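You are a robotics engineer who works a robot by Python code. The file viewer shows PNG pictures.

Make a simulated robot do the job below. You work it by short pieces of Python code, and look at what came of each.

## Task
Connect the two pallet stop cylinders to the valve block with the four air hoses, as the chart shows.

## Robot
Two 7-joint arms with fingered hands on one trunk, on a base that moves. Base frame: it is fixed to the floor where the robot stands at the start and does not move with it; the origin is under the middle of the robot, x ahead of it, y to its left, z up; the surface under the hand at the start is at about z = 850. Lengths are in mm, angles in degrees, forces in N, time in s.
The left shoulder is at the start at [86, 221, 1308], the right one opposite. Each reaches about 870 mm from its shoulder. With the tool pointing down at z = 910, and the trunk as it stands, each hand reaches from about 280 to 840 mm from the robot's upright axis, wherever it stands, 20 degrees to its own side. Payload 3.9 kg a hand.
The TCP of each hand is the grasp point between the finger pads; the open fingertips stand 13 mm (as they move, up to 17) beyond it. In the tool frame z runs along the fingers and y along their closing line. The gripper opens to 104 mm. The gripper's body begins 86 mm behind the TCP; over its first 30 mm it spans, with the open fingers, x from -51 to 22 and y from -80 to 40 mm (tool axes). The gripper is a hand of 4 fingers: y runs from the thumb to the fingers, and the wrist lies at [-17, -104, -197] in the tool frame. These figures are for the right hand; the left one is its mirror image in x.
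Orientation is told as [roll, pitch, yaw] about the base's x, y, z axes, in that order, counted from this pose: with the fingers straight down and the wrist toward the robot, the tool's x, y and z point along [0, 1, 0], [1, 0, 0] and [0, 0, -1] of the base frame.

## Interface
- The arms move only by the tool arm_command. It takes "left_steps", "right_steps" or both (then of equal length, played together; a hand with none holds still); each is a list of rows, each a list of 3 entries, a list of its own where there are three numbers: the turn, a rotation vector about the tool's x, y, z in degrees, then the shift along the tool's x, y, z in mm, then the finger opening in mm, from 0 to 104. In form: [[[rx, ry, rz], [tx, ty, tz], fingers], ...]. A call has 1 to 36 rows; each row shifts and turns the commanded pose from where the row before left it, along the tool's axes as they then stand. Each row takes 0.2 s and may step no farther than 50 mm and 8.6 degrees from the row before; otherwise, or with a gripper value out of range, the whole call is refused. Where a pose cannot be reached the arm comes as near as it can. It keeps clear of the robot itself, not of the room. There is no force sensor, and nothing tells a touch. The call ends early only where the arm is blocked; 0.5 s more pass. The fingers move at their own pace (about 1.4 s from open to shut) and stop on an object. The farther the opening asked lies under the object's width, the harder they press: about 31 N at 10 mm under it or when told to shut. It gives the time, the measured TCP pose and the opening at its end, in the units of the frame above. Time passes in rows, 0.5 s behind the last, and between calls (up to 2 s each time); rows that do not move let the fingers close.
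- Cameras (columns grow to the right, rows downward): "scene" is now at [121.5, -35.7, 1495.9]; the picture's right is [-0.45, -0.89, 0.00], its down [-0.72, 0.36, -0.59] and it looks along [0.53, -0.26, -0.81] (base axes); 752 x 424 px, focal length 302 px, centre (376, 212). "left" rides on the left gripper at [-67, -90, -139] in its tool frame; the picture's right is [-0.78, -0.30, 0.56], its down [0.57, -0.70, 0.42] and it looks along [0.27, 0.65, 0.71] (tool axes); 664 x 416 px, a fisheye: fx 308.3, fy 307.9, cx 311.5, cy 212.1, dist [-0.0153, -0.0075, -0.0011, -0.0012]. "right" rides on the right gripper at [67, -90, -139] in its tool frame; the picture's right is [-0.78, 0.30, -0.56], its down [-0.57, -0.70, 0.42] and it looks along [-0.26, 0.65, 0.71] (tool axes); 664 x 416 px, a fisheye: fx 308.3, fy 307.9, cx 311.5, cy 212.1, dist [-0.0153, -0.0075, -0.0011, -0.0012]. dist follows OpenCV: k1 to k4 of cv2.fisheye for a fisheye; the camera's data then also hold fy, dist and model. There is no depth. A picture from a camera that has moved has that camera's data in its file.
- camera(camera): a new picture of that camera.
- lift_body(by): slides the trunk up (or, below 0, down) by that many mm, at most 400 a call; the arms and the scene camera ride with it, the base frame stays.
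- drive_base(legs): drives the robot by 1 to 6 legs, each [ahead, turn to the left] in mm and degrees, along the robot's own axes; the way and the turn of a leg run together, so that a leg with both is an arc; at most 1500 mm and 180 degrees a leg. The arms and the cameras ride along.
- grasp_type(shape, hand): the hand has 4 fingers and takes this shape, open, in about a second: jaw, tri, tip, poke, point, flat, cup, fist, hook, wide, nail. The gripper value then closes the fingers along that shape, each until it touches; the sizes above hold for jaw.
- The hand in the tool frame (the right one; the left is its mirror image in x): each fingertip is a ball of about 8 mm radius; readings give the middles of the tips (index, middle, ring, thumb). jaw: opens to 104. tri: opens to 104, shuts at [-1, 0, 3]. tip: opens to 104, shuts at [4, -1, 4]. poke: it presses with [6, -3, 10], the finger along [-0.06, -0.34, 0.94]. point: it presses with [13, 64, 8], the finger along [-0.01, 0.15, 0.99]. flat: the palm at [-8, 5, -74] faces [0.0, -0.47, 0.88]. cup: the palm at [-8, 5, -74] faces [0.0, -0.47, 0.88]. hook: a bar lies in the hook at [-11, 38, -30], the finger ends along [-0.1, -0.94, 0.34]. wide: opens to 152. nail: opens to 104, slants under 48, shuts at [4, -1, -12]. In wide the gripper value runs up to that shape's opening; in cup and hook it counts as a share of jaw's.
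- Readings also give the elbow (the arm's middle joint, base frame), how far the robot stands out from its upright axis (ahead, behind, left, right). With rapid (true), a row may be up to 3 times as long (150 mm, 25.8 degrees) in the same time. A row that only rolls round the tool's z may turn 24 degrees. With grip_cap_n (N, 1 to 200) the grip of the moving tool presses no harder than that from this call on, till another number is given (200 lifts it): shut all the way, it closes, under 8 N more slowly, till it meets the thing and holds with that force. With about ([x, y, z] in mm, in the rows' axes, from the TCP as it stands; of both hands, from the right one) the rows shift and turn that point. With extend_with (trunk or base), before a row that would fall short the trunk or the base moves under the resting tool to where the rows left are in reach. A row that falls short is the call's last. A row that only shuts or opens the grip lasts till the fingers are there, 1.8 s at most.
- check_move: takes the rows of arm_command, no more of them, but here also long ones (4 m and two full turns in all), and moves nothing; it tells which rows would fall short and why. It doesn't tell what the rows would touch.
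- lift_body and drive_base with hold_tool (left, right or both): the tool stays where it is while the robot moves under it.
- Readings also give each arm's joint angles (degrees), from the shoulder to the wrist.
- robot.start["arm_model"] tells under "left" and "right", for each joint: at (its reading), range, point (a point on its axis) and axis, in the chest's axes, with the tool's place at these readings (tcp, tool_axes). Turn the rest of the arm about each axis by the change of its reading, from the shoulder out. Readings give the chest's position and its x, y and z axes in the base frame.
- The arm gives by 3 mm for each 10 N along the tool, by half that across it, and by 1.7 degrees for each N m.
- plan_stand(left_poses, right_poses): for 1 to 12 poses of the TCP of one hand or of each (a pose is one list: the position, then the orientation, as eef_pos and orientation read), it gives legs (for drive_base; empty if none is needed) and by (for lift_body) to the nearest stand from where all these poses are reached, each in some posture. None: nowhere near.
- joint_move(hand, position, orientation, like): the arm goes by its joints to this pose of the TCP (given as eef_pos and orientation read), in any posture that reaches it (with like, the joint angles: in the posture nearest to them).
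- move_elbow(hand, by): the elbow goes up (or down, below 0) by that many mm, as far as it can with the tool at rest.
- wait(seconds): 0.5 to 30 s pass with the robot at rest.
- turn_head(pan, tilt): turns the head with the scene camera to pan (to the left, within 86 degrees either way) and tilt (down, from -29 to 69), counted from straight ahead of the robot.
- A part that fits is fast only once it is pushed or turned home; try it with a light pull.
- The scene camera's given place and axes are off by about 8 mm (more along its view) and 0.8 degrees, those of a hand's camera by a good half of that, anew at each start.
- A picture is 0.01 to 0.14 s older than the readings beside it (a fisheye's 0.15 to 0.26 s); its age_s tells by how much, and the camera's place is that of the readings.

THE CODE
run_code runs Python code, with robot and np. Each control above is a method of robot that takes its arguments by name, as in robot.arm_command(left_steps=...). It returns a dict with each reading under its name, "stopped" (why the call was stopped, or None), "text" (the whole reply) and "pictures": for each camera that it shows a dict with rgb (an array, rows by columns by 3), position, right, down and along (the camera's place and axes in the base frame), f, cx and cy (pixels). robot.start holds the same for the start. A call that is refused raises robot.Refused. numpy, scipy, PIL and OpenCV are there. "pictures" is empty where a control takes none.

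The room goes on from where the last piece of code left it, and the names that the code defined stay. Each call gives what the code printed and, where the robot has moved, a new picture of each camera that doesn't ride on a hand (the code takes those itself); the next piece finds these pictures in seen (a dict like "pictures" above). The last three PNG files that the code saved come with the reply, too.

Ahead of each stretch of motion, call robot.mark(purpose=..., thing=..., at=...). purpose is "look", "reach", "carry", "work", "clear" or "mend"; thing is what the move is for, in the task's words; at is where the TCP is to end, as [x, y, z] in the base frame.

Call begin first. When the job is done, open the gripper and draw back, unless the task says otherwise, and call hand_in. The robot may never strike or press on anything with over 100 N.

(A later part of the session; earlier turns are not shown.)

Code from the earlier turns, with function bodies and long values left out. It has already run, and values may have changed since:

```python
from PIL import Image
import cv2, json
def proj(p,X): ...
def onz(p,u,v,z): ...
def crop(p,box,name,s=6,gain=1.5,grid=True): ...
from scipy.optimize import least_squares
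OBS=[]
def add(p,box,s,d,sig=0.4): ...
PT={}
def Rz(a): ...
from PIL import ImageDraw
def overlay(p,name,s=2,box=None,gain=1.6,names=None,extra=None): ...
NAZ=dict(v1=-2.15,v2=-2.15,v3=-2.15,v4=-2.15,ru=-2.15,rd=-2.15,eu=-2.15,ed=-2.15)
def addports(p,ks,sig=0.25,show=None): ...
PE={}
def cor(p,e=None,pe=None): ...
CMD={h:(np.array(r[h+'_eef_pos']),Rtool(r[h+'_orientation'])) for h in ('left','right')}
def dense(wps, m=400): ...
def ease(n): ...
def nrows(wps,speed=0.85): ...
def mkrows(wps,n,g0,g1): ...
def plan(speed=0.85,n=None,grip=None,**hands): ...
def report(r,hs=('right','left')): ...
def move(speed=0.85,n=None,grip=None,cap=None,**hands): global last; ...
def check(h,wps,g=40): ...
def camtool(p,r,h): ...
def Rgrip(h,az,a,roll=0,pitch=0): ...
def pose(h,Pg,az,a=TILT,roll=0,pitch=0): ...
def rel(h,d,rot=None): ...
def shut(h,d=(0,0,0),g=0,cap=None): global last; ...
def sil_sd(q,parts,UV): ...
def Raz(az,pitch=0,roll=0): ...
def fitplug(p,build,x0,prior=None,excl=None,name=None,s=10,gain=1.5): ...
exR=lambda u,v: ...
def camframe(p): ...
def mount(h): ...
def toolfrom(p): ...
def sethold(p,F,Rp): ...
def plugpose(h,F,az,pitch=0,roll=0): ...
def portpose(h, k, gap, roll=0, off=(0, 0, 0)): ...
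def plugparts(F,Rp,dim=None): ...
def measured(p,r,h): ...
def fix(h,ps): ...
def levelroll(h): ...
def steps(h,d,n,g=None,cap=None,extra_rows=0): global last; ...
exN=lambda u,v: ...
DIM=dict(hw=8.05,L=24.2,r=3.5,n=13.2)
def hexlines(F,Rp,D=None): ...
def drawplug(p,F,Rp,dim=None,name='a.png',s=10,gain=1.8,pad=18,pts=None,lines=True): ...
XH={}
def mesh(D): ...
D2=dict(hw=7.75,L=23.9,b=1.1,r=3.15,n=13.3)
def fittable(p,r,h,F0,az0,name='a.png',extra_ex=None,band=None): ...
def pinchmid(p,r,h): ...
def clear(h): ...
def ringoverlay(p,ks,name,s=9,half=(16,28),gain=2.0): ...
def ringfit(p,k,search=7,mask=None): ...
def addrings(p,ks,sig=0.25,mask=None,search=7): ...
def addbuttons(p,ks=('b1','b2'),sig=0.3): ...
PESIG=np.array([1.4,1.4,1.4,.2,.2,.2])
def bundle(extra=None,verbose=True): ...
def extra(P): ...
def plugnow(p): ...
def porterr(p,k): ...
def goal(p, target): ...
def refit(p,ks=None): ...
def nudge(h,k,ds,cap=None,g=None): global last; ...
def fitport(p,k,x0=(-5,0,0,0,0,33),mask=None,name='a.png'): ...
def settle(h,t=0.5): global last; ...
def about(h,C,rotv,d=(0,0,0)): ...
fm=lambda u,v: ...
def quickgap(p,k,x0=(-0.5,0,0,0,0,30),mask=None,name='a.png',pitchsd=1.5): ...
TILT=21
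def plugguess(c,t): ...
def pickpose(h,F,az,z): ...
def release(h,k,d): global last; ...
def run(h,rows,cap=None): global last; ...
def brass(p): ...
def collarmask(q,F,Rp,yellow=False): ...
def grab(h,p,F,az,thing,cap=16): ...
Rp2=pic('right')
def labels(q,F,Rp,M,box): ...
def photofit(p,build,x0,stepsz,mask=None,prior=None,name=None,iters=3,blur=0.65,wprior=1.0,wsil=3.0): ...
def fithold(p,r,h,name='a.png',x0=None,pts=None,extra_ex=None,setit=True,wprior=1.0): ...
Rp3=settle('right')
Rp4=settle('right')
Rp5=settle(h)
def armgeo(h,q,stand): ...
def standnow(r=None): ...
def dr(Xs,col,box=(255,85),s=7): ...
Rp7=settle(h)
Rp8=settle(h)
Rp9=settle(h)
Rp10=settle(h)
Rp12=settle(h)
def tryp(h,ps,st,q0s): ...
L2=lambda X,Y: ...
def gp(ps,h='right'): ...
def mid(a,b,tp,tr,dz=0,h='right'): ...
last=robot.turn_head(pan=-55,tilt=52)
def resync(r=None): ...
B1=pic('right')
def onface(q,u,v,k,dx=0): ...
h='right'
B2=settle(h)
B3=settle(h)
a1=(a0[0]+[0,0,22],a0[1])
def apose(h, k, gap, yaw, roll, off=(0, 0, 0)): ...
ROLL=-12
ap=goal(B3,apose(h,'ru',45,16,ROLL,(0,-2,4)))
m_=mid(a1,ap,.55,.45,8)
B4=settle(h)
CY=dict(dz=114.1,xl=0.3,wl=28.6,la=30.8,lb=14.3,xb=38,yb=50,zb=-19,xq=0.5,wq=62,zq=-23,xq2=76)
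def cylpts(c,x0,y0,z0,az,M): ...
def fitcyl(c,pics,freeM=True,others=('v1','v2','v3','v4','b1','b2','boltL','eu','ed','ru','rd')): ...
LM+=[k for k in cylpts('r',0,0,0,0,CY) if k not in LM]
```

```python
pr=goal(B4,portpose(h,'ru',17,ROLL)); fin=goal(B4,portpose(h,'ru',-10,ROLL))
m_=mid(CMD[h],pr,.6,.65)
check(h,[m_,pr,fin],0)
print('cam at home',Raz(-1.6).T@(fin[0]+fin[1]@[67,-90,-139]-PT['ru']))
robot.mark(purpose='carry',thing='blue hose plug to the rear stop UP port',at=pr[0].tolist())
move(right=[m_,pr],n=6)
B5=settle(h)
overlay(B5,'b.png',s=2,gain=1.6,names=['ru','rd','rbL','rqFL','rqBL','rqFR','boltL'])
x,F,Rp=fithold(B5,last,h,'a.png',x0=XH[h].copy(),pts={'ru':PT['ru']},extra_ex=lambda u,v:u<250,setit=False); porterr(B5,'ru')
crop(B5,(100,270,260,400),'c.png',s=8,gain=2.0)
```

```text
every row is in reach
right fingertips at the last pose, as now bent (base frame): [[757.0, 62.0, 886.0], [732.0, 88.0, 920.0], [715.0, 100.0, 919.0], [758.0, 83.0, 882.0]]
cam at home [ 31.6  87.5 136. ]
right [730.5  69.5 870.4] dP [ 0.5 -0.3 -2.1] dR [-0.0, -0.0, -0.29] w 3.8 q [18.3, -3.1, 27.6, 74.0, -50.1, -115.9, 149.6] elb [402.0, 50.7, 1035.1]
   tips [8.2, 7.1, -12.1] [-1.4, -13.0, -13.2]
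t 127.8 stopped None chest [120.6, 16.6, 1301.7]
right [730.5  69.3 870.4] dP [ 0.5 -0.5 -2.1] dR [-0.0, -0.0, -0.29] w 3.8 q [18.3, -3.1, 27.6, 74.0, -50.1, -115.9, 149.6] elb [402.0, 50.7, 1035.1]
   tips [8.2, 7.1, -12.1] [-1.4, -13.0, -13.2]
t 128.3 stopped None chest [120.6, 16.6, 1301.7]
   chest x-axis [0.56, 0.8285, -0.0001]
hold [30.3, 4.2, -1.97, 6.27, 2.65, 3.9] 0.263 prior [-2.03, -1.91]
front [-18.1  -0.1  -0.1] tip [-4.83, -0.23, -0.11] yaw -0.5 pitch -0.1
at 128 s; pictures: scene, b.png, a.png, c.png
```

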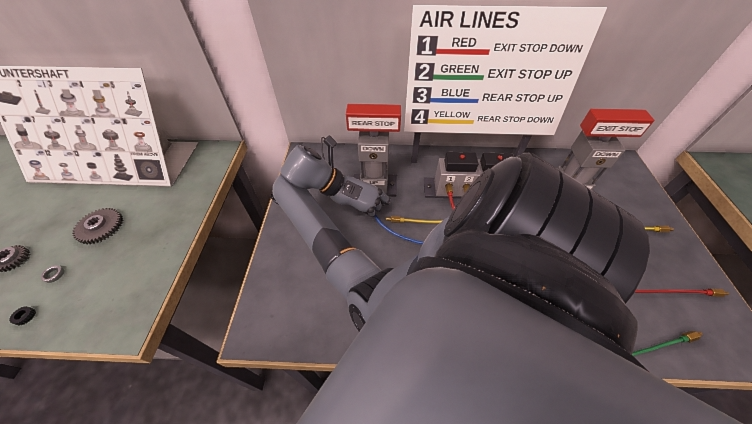

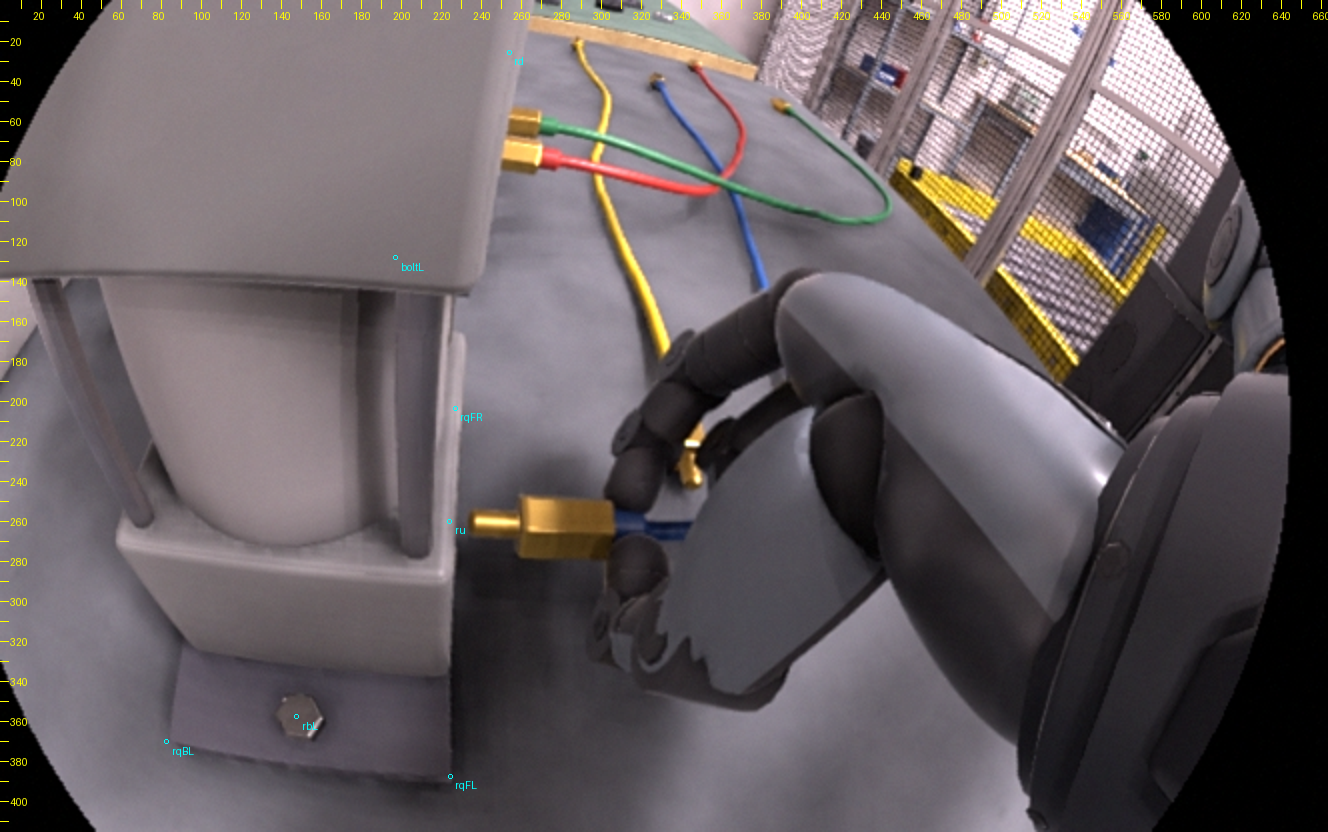

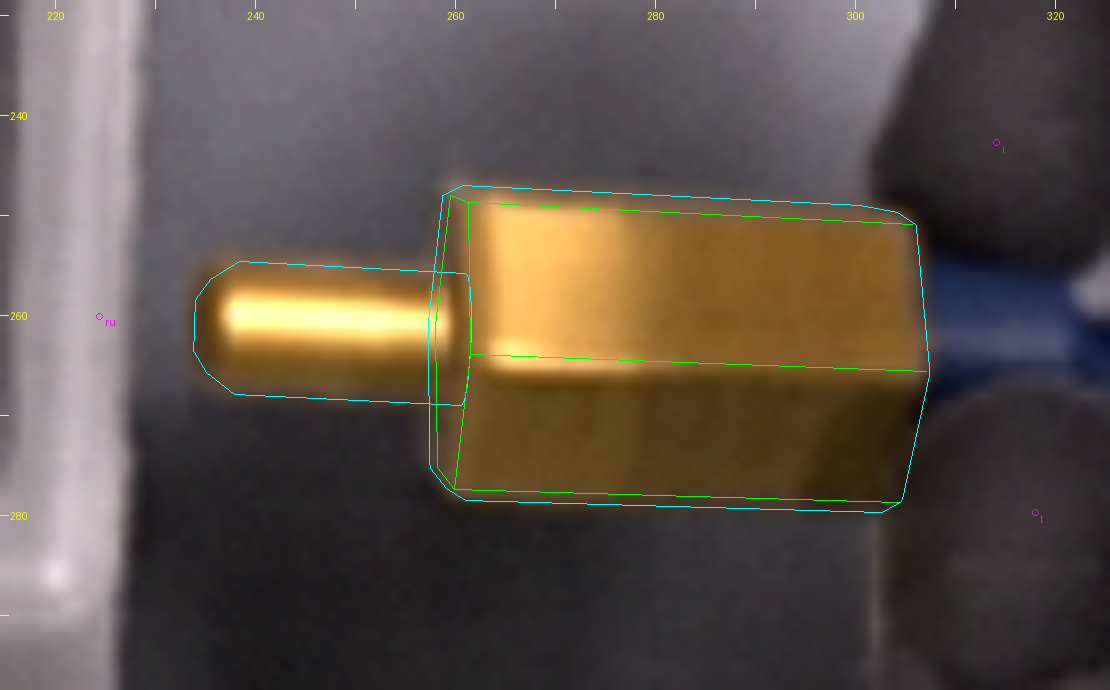

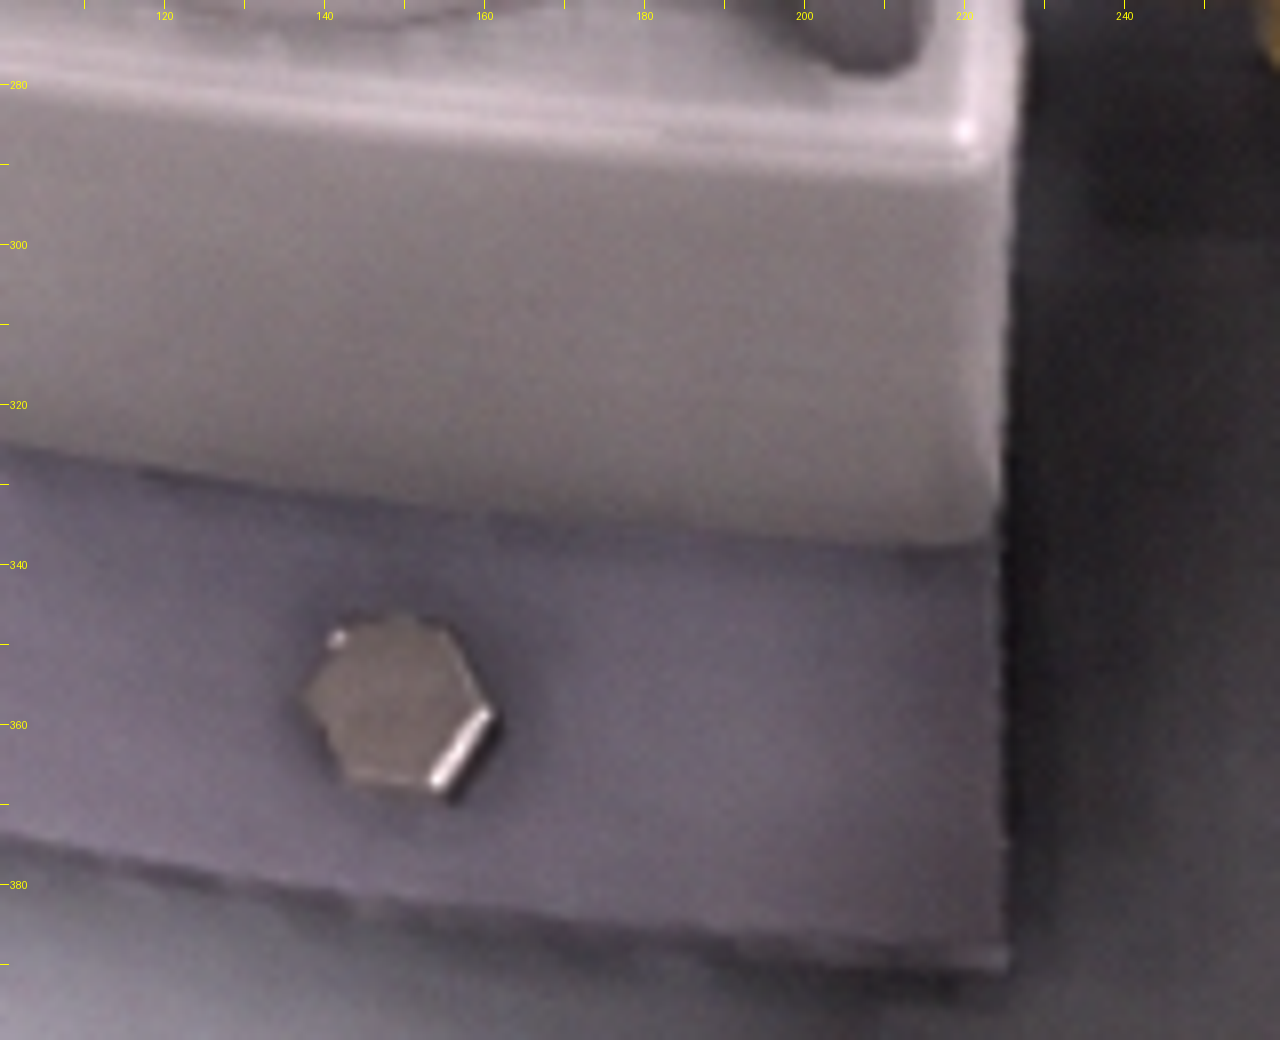

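```python
add(B5,(100,270),8,dict(rbL=(396,704)),0.25)
crop(B5,(60,330,130,390),'a.png',s=12,gain=2.2)
crop(B5,(0,115,260,165),'b.png',s=5,gain=2.0)
crop(B4,(0,85,220,135),'c.png',s=6,gain=2.0)
refit(B5); porterr(B5,'ru')
```

```text
pe [0.45, 0.27, 0.03, 0.01, -0.02, 0.01] res [-0.0, 0.0] true-cmd [-1.1 -0.3 -1.6]
front [-17.6   0.2  -0.1] tip [-4.32, 0.09, -0.1] yaw -0.5 pitch -0.1
at 128 s; pictures: a.png, b.png, c.png
```

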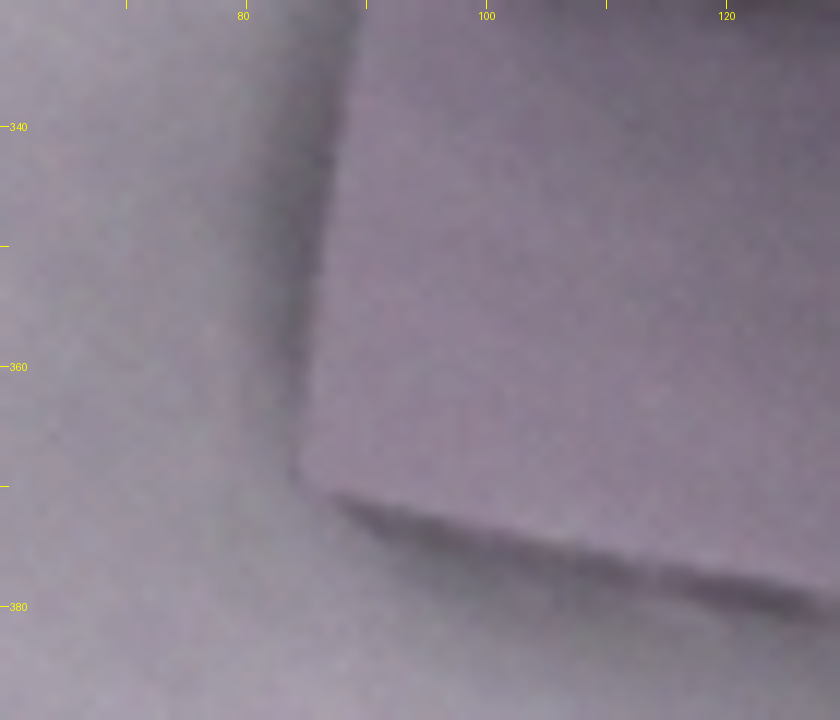

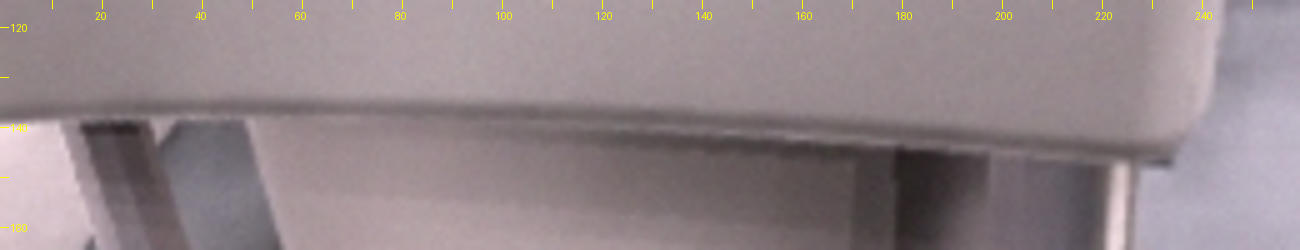

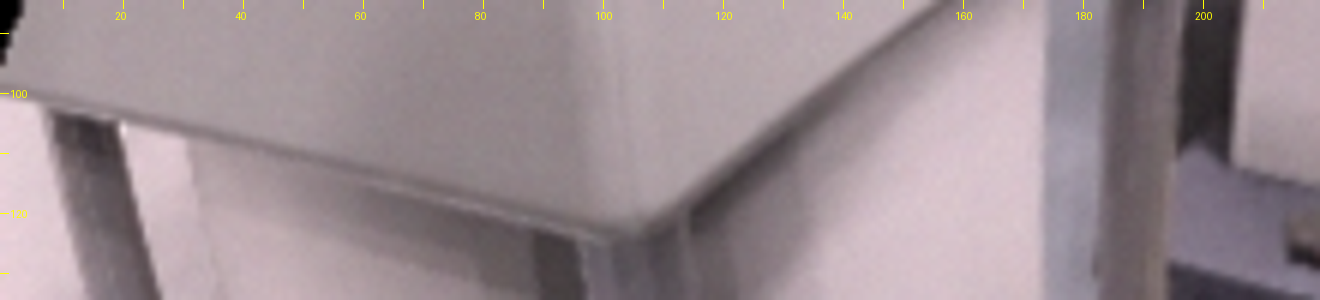

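```python
add(B5,(60,330),12,dict(rqBL=(294,482)),0.5); add(B5,(100,270),8,dict(rqFL=(1009,955)),0.7)
refit(B5); porterr(B5,'ru')
def onside(p,u,v,k,y):
    q=cor(p); Rn=Raz(NAZ[k]); o=Rn.T@(q['position']-PT[k]); a=Rn.T@(onz(q,u,v,500)-q['position']); return o+a*(y-o[1])/a[1]
for p,box,s,ps in [(B4,(0,85),6,[(85,114),(555,233)]),(B5,(0,115),5,[(110,122),(935,148)])]:
    print([np.round(onside(p,box[0]+X/s-.5,box[1]+Y/s-.5,'ru',37),2).tolist() for X,Y in ps],Raz(NAZ['ru']).T@(cor(p)['position']-PT['ru']))
```

```text
pe [0.36, 0.19, 0.19, 0.01, -0.01, 0.16] res [0.1, 0.4, -0.5, 0.4, 0.0, -2.4] true-cmd [-1.  -0.5 -1.4]
front [-17.5   0.    0.1] tip [-4.2, -0.02, 0.07] yaw -0.3 pitch -0.1
[[48.89, 37.0, 96.75], [4.95, 37.0, 96.34]] [-51.6  89.4 139.9]
[[55.99, 37.0, 97.1], [11.13, 37.0, 97.04]] [  1.6  89.3 134.8]
at 128 s; pictures: none, as the robot has not moved
```

```python
robot.mark(purpose='work',thing='blue hose plug into the rear stop UP port',at=(CMD[h][0]+Raz(NAZ['ru'])@[25,0,0]).tolist())
nudge(h,'ru',[[2.5,.2,.4],[2.5,0,0],[2.5,0,0],[2.0,.1,0]],cap=18)
def findbolt(p,k,ref,rad=13,search=6,sig=0.25):
    # template match of landmark k from picture ref
    o=[o for o in OBS if o[0] is ref and o[1]==k][0]; u0,v0=o[2:4]
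    g=lambda p:cv2.GaussianBlur(p['rgb'].astype(np.float32),(0,0),0.7)
    ch=lambda a:(a[...,0]+a[...,1]*1.5-2.2*a[...,2])/(a.sum(-1)+10)*100+0.15*a.mean(-1)*0
    T=cv2.getRectSubPix(ch(g(ref)),(2*rad+1,2*rad+1),(u0,v0))
    uv=proj(cor(p),PT[k]); I=cv2.getRectSubPix(ch(g(p)),(2*(rad+search)+1,)*2,(float(uv[0]),float(uv[1])))
    C=cv2.matchTemplate(I,T,cv2.TM_CCOEFF_NORMED); j,i=np.unravel_index(C.argmax(),C.shape)
    if not(0<i<2*search and 0<j<2*search): print(k,'not found'); return
    sp=lambda a,b,c:0.5*(a-c)/(a-2*b+c)
    d=np.array([i+sp(*C[j,i-1:i+2])-search,j+sp(*C[j-1:j+2,i])-search]); print(k,np.round(d,2).tolist(),round(float(C.max()),2))
    OBS[:]=[x for x in OBS if not(x[0] is p and x[1]==k)]; OBS.append((p,k,*(uv+d),sig))
B6=settle(h); findbolt(B6,'rbL',B5); refit(B6); porterr(B6,'ru')
x=quickgap(B6,'ru',x0=(-9,0,0,0,0,-8),mask=fm)
crop(B6,(120,200,400,400),'b.png',s=5,gain=2.2)
```

```text
right [735.8  67.7 870.4] dP [-3.8 -2.1 -2.5] dR [-0.23, 0.22, -0.2] w 2.5 q [19.3, -2.0, 28.1, 72.3, -49.5, -115.7, 149.6] elb [408.7, 52.5, 1034.3]
   tips [7.8, 7.2, -10.7] [-2.1, -11.1, -13.6]
t 129.5 stopped None chest [117.4, 17.0, 1302.2]
right [735.9  67.4 870.3] dP [-3.7 -2.4 -2.6] dR [-0.23, 0.22, -0.3] w 2.2 q [19.3, -2.0, 28.2, 72.3, -49.5, -115.6, 149.6] elb [408.7, 52.5, 1034.3]
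   tips [7.8, 7.2, -10.7] [-3.6, -9.2, -14.0]
t 130.0 stopped None chest [117.5, 17.0, 1302.2]
   chest x-axis [0.5601, 0.8284, 0.0007]
rbL [-0.33, -0.33] 0.97
pe [-0.14, 0.13, -0.06, 0.01, 0.01, -0.0] res [0.0, 0.0] true-cmd [-3.8 -1.9 -2.4]
front [-10.7  -1.3  -0.5] tip [2.57, -1.47, -0.54] yaw -0.6 pitch -0.2
ru gap/y/z/yaw/pitch/roll [-12.94, -0.12, -0.04, 1.39, -0.06, -6.32] 0.254
at 130 s; pictures: scene, a.png, b.png
```

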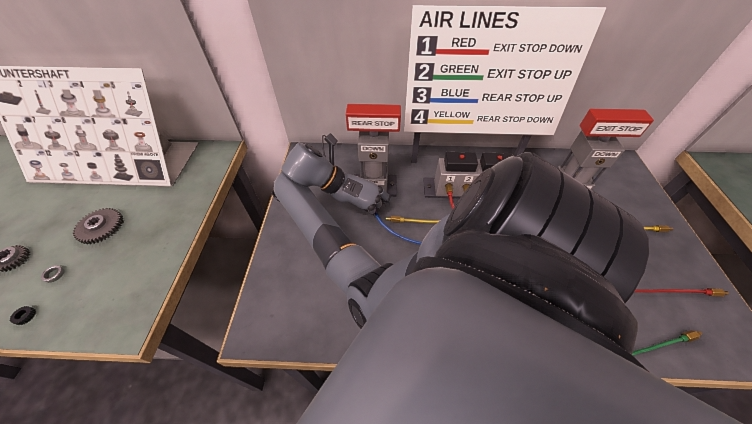

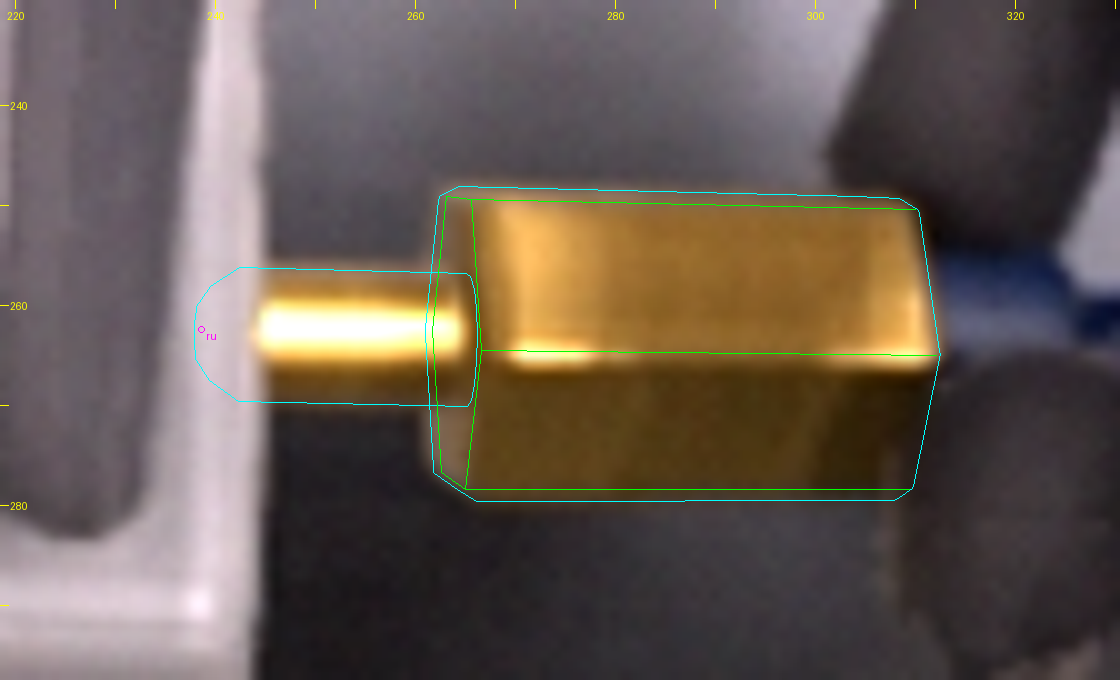

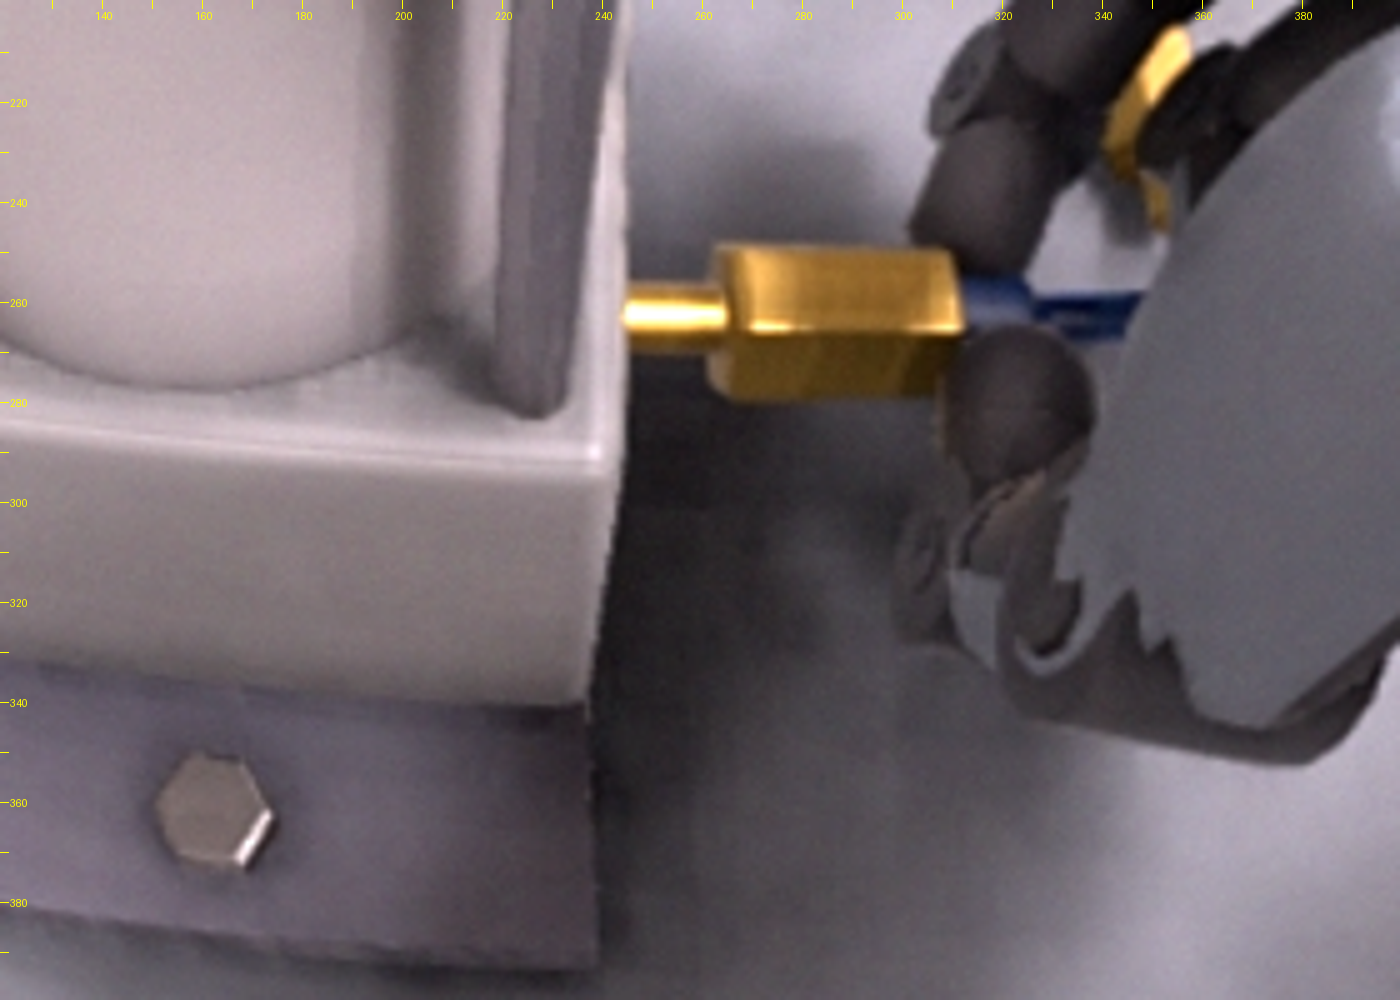

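```python
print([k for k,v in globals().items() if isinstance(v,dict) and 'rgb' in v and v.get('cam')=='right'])
def sheet(ps,box,name,s=8,gain=2.2,cols=2):
    ims=[crop(p,box,None,s,gain) for p in ps]; w,hh=ims[0].size; rows=(len(ims)+cols-1)//cols
    S_=Image.new('RGB',(w*cols,hh*rows))
    for i,im in enumerate(ims): S_.paste(im,(i%cols*w,i//cols*hh))
    S_.save(name)
sheet([Rp2,B3,Rp3,B4,Rp4,B5,Rp7,B6],(228,242,322,284),'a.png',s=8,gain=2.0)
```

```text
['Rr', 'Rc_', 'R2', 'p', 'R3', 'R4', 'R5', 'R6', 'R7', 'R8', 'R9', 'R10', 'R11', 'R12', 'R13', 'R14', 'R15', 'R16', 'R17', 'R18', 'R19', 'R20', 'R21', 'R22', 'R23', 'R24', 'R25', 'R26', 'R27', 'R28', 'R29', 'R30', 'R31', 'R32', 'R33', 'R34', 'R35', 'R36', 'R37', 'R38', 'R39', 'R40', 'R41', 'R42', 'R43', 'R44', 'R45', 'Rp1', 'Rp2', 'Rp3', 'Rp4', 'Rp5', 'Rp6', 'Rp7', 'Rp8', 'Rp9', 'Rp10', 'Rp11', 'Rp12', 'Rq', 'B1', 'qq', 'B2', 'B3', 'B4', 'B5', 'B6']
at 130 s; pictures: a.png
```

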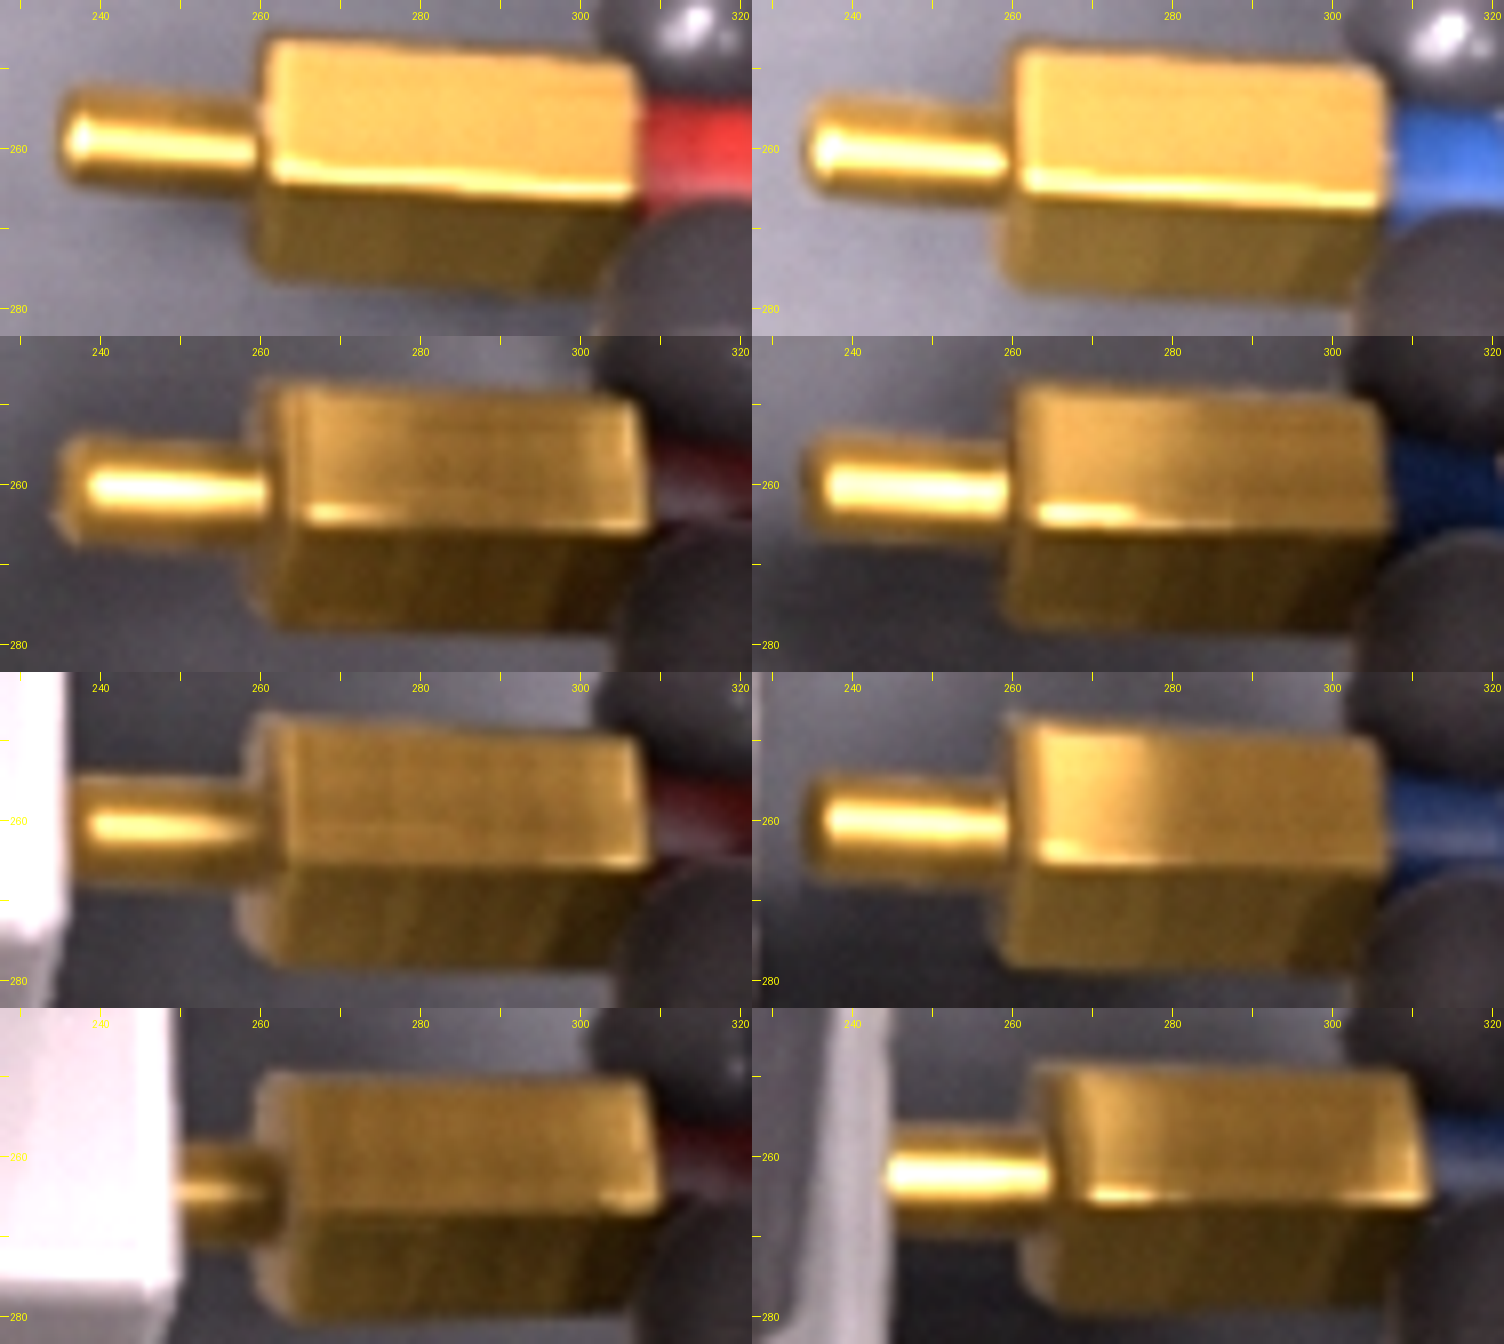

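```python
def axisoff(p,k):
    h=p['cam']; T,Rt=toolfrom(p); m_=np.array([1 if h=='right' else -1,1,1]); mid_=T+Rt@(m_*[3.9,-2.3,-12.7]); Rn=Rt@Rgrip(h,0,TILT).T
    a=Raz(NAZ[k])[:,0]; c=PT[k]+a*((mid_-PT[k])@a); d=Rn.T@a
    return np.round(Rn.T@(c-mid_),2).tolist(),'yaw %.1f pitch %.1f'%(np.degrees(np.arctan2(d[1],d[0])),np.degrees(np.arcsin(d[2])))
XB=XH[h].copy()
def holdrep(p,k,x0,ex=None,name=None):
    x,F,Rp=fithold(p,last,p['cam'],name,x0=np.array(x0,float),extra_ex=ex,setit=False); Rn=Raz(NAZ[k]); a=Rn.T@Rp[:,0]
    print('   front',np.round(Rn.T@(F-PT[k]),2).tolist(),'tip',np.round(Rn.T@(F+Rp[:,0]*13.3-PT[k]),2).tolist(),'collar',np.round(Rn.T@(F-Rp[:,0]*29-PT[k]),2).tolist(),'yaw %.1f pitch %.1f'%(np.degrees(np.arctan2(a[1],a[0])),np.degrees(np.arcsin(a[2]))),'| axis',axisoff(p,k))
    return x
for nm,p,um in [('Rp4',Rp4,241),('Rp5',Rp5,260),('Rp7',Rp7,252),('Rp8',Rp8,263)]:
    print(nm,end=' '); holdrep(p,'v1',[29,5,0.5,8,6.7,4],lambda u,v:u<um)
print('Rp9..12',[axisoff(p,'v1') for p in (Rp9,Rp10,Rp12)])
print('B5',end=' '); holdrep(B5,'ru',XB)
for p0_ in (3,9): print('B6',end=' '); holdrep(B6,'ru',[28.2,4.5,(p0_-6)*.5,8,p0_,3],lambda u,v:u<247,'a.png')
```

```text
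Rp4 hold [29.47, 4.84, 0.01, 8.04, 6.31, 4.59] 0.225 prior [-1.67, -1.84]
   front [-17.1, -0.58, -1.43] tip [-3.81, -0.47, -1.13] collar [-46.1, -0.81, -2.06] yaw 0.5 pitch 1.3 | axis ([-0.07, 1.28, -1.12], 'yaw 7.7 pitch 5.0')
Rp5 hold [28.38, 5.45, -1.2, 9.78, 3.73, 5.06] 0.192 prior [-1.44, -1.72]
   front [-10.21, -1.43, -1.82] tip [3.07, -1.02, -2.17] collar [-39.19, -2.32, -1.05] yaw 1.8 pitch -1.5 | axis ([-0.22, 2.75, -1.79], 'yaw 7.9 pitch 5.1')
Rp7 hold [28.44, 6.02, -0.54, 10.57, 6.2, 6.16] 0.204 prior [-1.73, -2.1]
   front [-12.94, -0.01, -1.58] tip [0.34, 0.65, -1.38] collar [-41.9, -1.46, -2.02] yaw 2.9 pitch 0.9 | axis ([-0.13, 1.97, -1.52], 'yaw 7.8 pitch 5.1')
Rp8 hold [27.67, 5.1, -1.44, 9.27, 3.36, 5.82] 0.174 prior [-1.5, -1.72]
   front [-9.47, -1.59, -2.29] tip [3.83, -1.31, -2.7] collar [-38.45, -2.18, -1.4] yaw 1.2 pitch -1.8 | axis ([-0.23, 2.58, -1.44], 'yaw 7.9 pitch 5.0')
Rp9..12 [([-0.17, 2.13, -1.43], 'yaw 8.1 pitch 5.2'), ([0.17, 0.51, -2.65], 'yaw 8.2 pitch 5.2'), ([-0.18, 2.61, -2.0], 'yaw 7.8 pitch 5.0')]
B5 hold [30.47, 4.4, -1.24, 6.07, 3.05, 4.14] 0.262 prior [-2.65, -1.58]
   front [-17.41, 0.13, -0.12] tip [-4.11, 0.05, -0.09] collar [-46.4, 0.32, -0.17] yaw -0.4 pitch 0.1 | axis ([0.06, 0.8, -2.77], 'yaw 6.5 pitch 3.0')
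B6 hold [27.87, 4.78, -1.29, 8.27, 2.75, 5.77] 0.268 prior [-1.82, -1.43]
   front [-13.16, -0.55, -0.76] tip [0.13, -0.23, -0.93] collar [-42.15, -1.25, -0.37] yaw 1.4 pitch -0.8 | axis ([-0.11, 1.85, -2.01], 'yaw 6.8 pitch 3.2')
B6 hold [27.88, 4.87, -1.13, 8.47, 2.88, 5.73] 0.267 prior [-1.81, -1.36]
   front [-13.14, -0.43, -0.61] tip [0.16, -0.06, -0.77] collar [-42.12, -1.25, -0.27] yaw 1.6 pitch -0.7 | axis ([-0.11, 1.85, -2.01], 'yaw 6.8 pitch 3.2')
at 130 s; pictures: a.png
```

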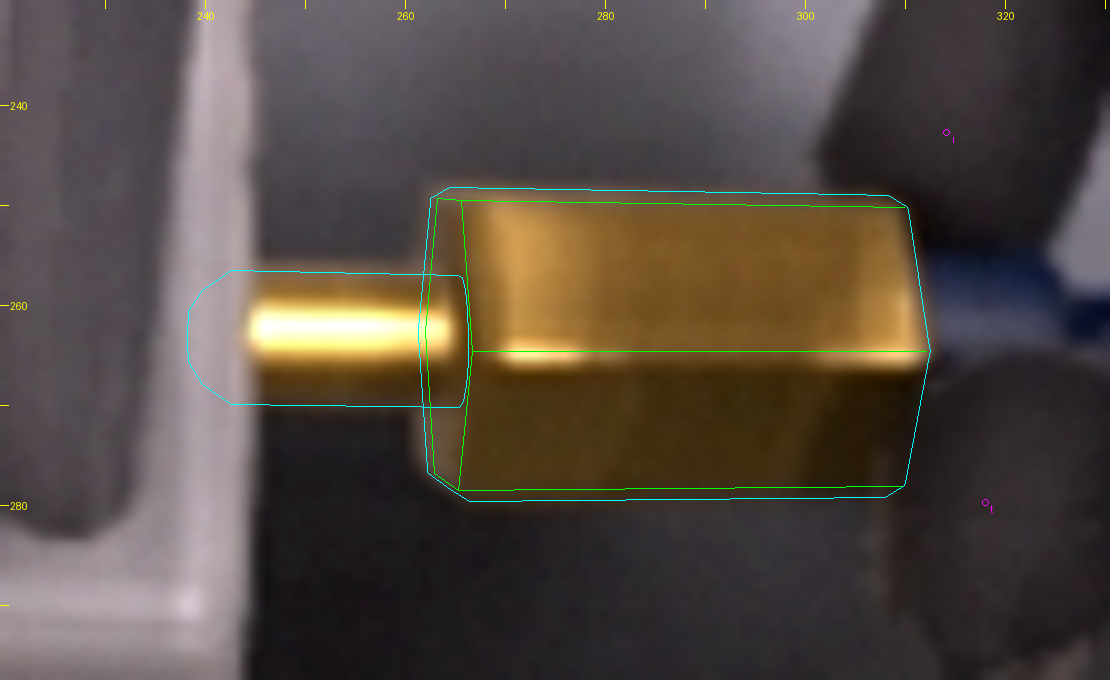

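```python
robot.mark(purpose='mend',thing='blue hose plug: off the rim of the UP port',at=(CMD[h][0]+Raz(NAZ['ru'])@[-6,-1.3,-2.3]).tolist())
nudge(h,'ru',[[-3,0,0],[-2.5,-.5,-.8],[-.8,-.8,-1.5]],cap=16)
B7=settle(h); findbolt(B7,'rbL',B5); refit(B7)
x=holdrep(B7,'ru',[29,4.5,-1,7,3,4],lambda u,v:u<243,'a.png')
sheet([Rp4,B5,Rp5,B6,Rp7,B7],(228,242,322,284),'b.png',s=8,gain=2.0)
```

```text
right [733.5  67.7 870.2] dP [ 0.3 -1.  -0.4] dR [-0.09, 0.04, -0.19] w 1.0 q [18.6, -2.7, 27.9, 73.4, -49.9, -115.6, 149.6] elb [407.5, 51.7, 1035.5]
   tips [7.8, 7.2, -10.7] [-2.6, -11.6, -12.3]
t 130.9 stopped None chest [119.1, 15.6, 1300.9]
right [733.4  67.5 869.8] dP [ 0.2 -1.2 -0.8] dR [-0.09, 0.04, -0.19] w 1.0 q [18.7, -2.7, 27.9, 73.3, -49.9, -115.6, 149.6] elb [407.5, 51.7, 1035.5]
   tips [7.8, 7.2, -10.7] [-2.6, -11.6, -12.3]
t 131.4 stopped None chest [119.1, 15.5, 1300.9]
   chest x-axis [0.5599, 0.8285, -0.0001]
rbL [2.38, 0.81] 0.97
pe [1.02, -0.21, 0.26, -0.01, -0.06, 0.01] res [-0.1, -0.0] true-cmd [-1.1  0.3 -0.5]
hold [29.57, 5.45, -1.98, 8.15, 4.23, 5.13] 0.267 prior [-2.66, -2.45]
   front [-15.21, 0.8, -1.95] tip [-1.92, 1.2, -1.74] collar [-44.2, -0.06, -2.4] yaw 1.7 pitch 0.9 | axis ([0.0, 0.79, -1.81], 'yaw 6.7 pitch 3.0')
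at 131 s; pictures: scene, a.png, b.png
```

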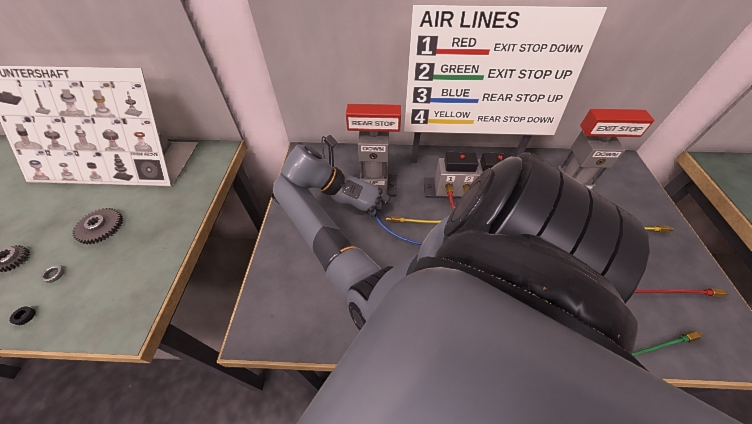

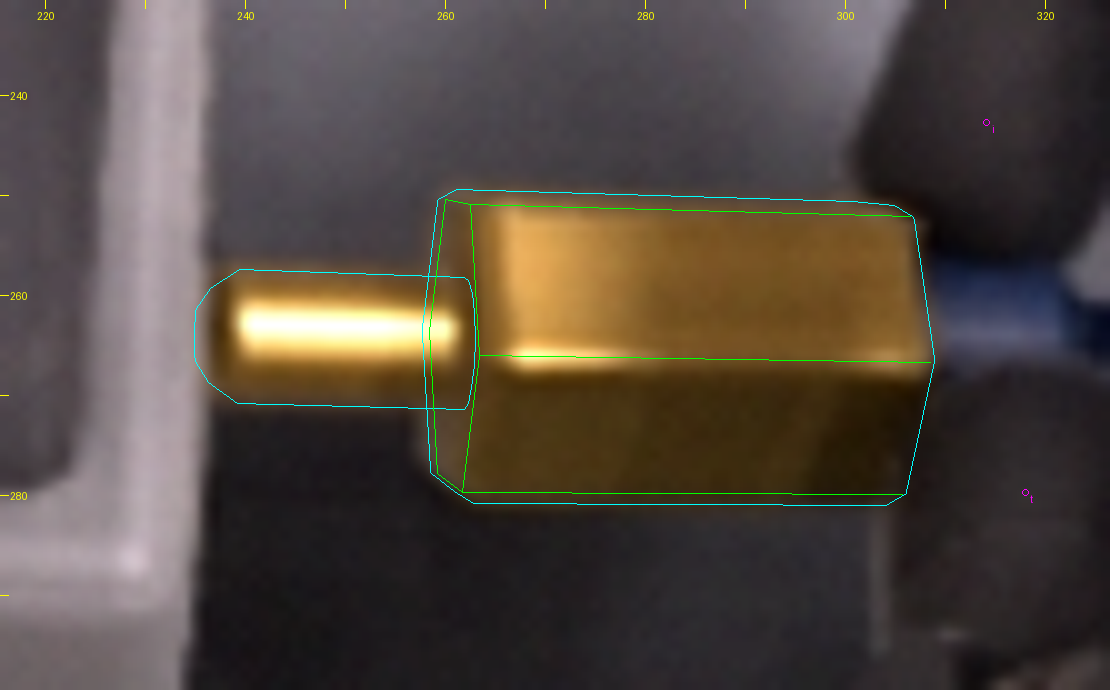

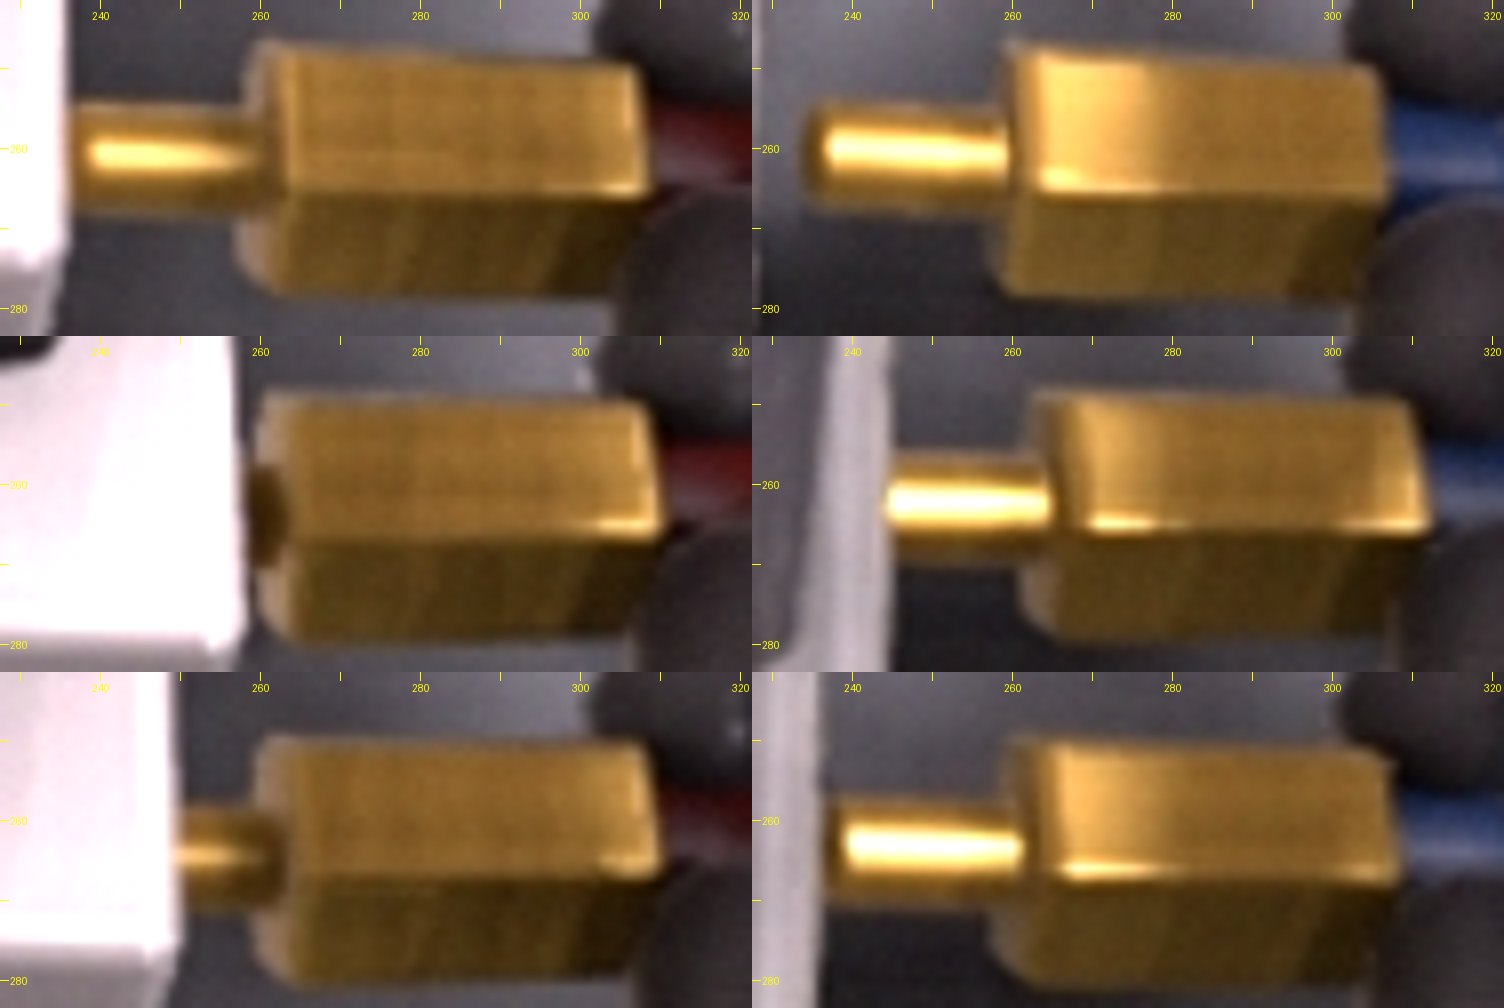

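```python
def gcrop(p,box,s):
    x0,y0,x1,y1=box; a=p['rgb'].astype(float)[y0:y1,x0:x1]; a=np.clip((a/110)**0.6*255,0,255).astype(np.uint8)
    im=Image.fromarray(a).resize(((x1-x0)*s,(y1-y0)*s),Image.BICUBIC); d=ImageDraw.Draw(im)
    for x in range(x0,x1):
        if x%2==0: d.line([((x-x0+.5)*s,0),((x-x0+.5)*s,10 if x%10==0 else 5)],fill=(0,0,255))
        if x%10==0: d.text(((x-x0+.5)*s-8,12),str(x),fill=(0,0,255))
    for y in range(y0,y1):
        if y%10==0: d.line([(0,(y-y0+.5)*s),(8,(y-y0+.5)*s)],fill=(0,0,255)); d.text((9,(y-y0+.5)*s-5),str(y),fill=(0,0,255))
    return im
def gsheet(ps,box,name,s=14,cols=4):
    ims=[gcrop(p,box,s) for p in ps]; w,hh=ims[0].size; rows=(len(ims)+cols-1)//cols
    S_=Image.new('RGB',(w*cols,hh*rows))
    for i,im in enumerate(ims): S_.paste(im,(i%cols*w,i//cols*hh))
    S_.save(name)
gsheet([Rp3,Rp4,Rp5,Rp7,B4,B5,B6,B7],(251,243,277,285),'a.png')
gsheet([Rp3,Rp4,Rp5,Rp7,B4,B5,B6,B7],(294,243,320,285),'b.png')
print(D2,DIM)
```

```text
{'hw': 7.75, 'L': 23.9, 'b': 1.1, 'r': 3.15, 'n': 13.3} {'hw': 8.05, 'L': 24.2, 'r': 3.5, 'n': 13.2}
at 131 s; pictures: a.png, b.png
```

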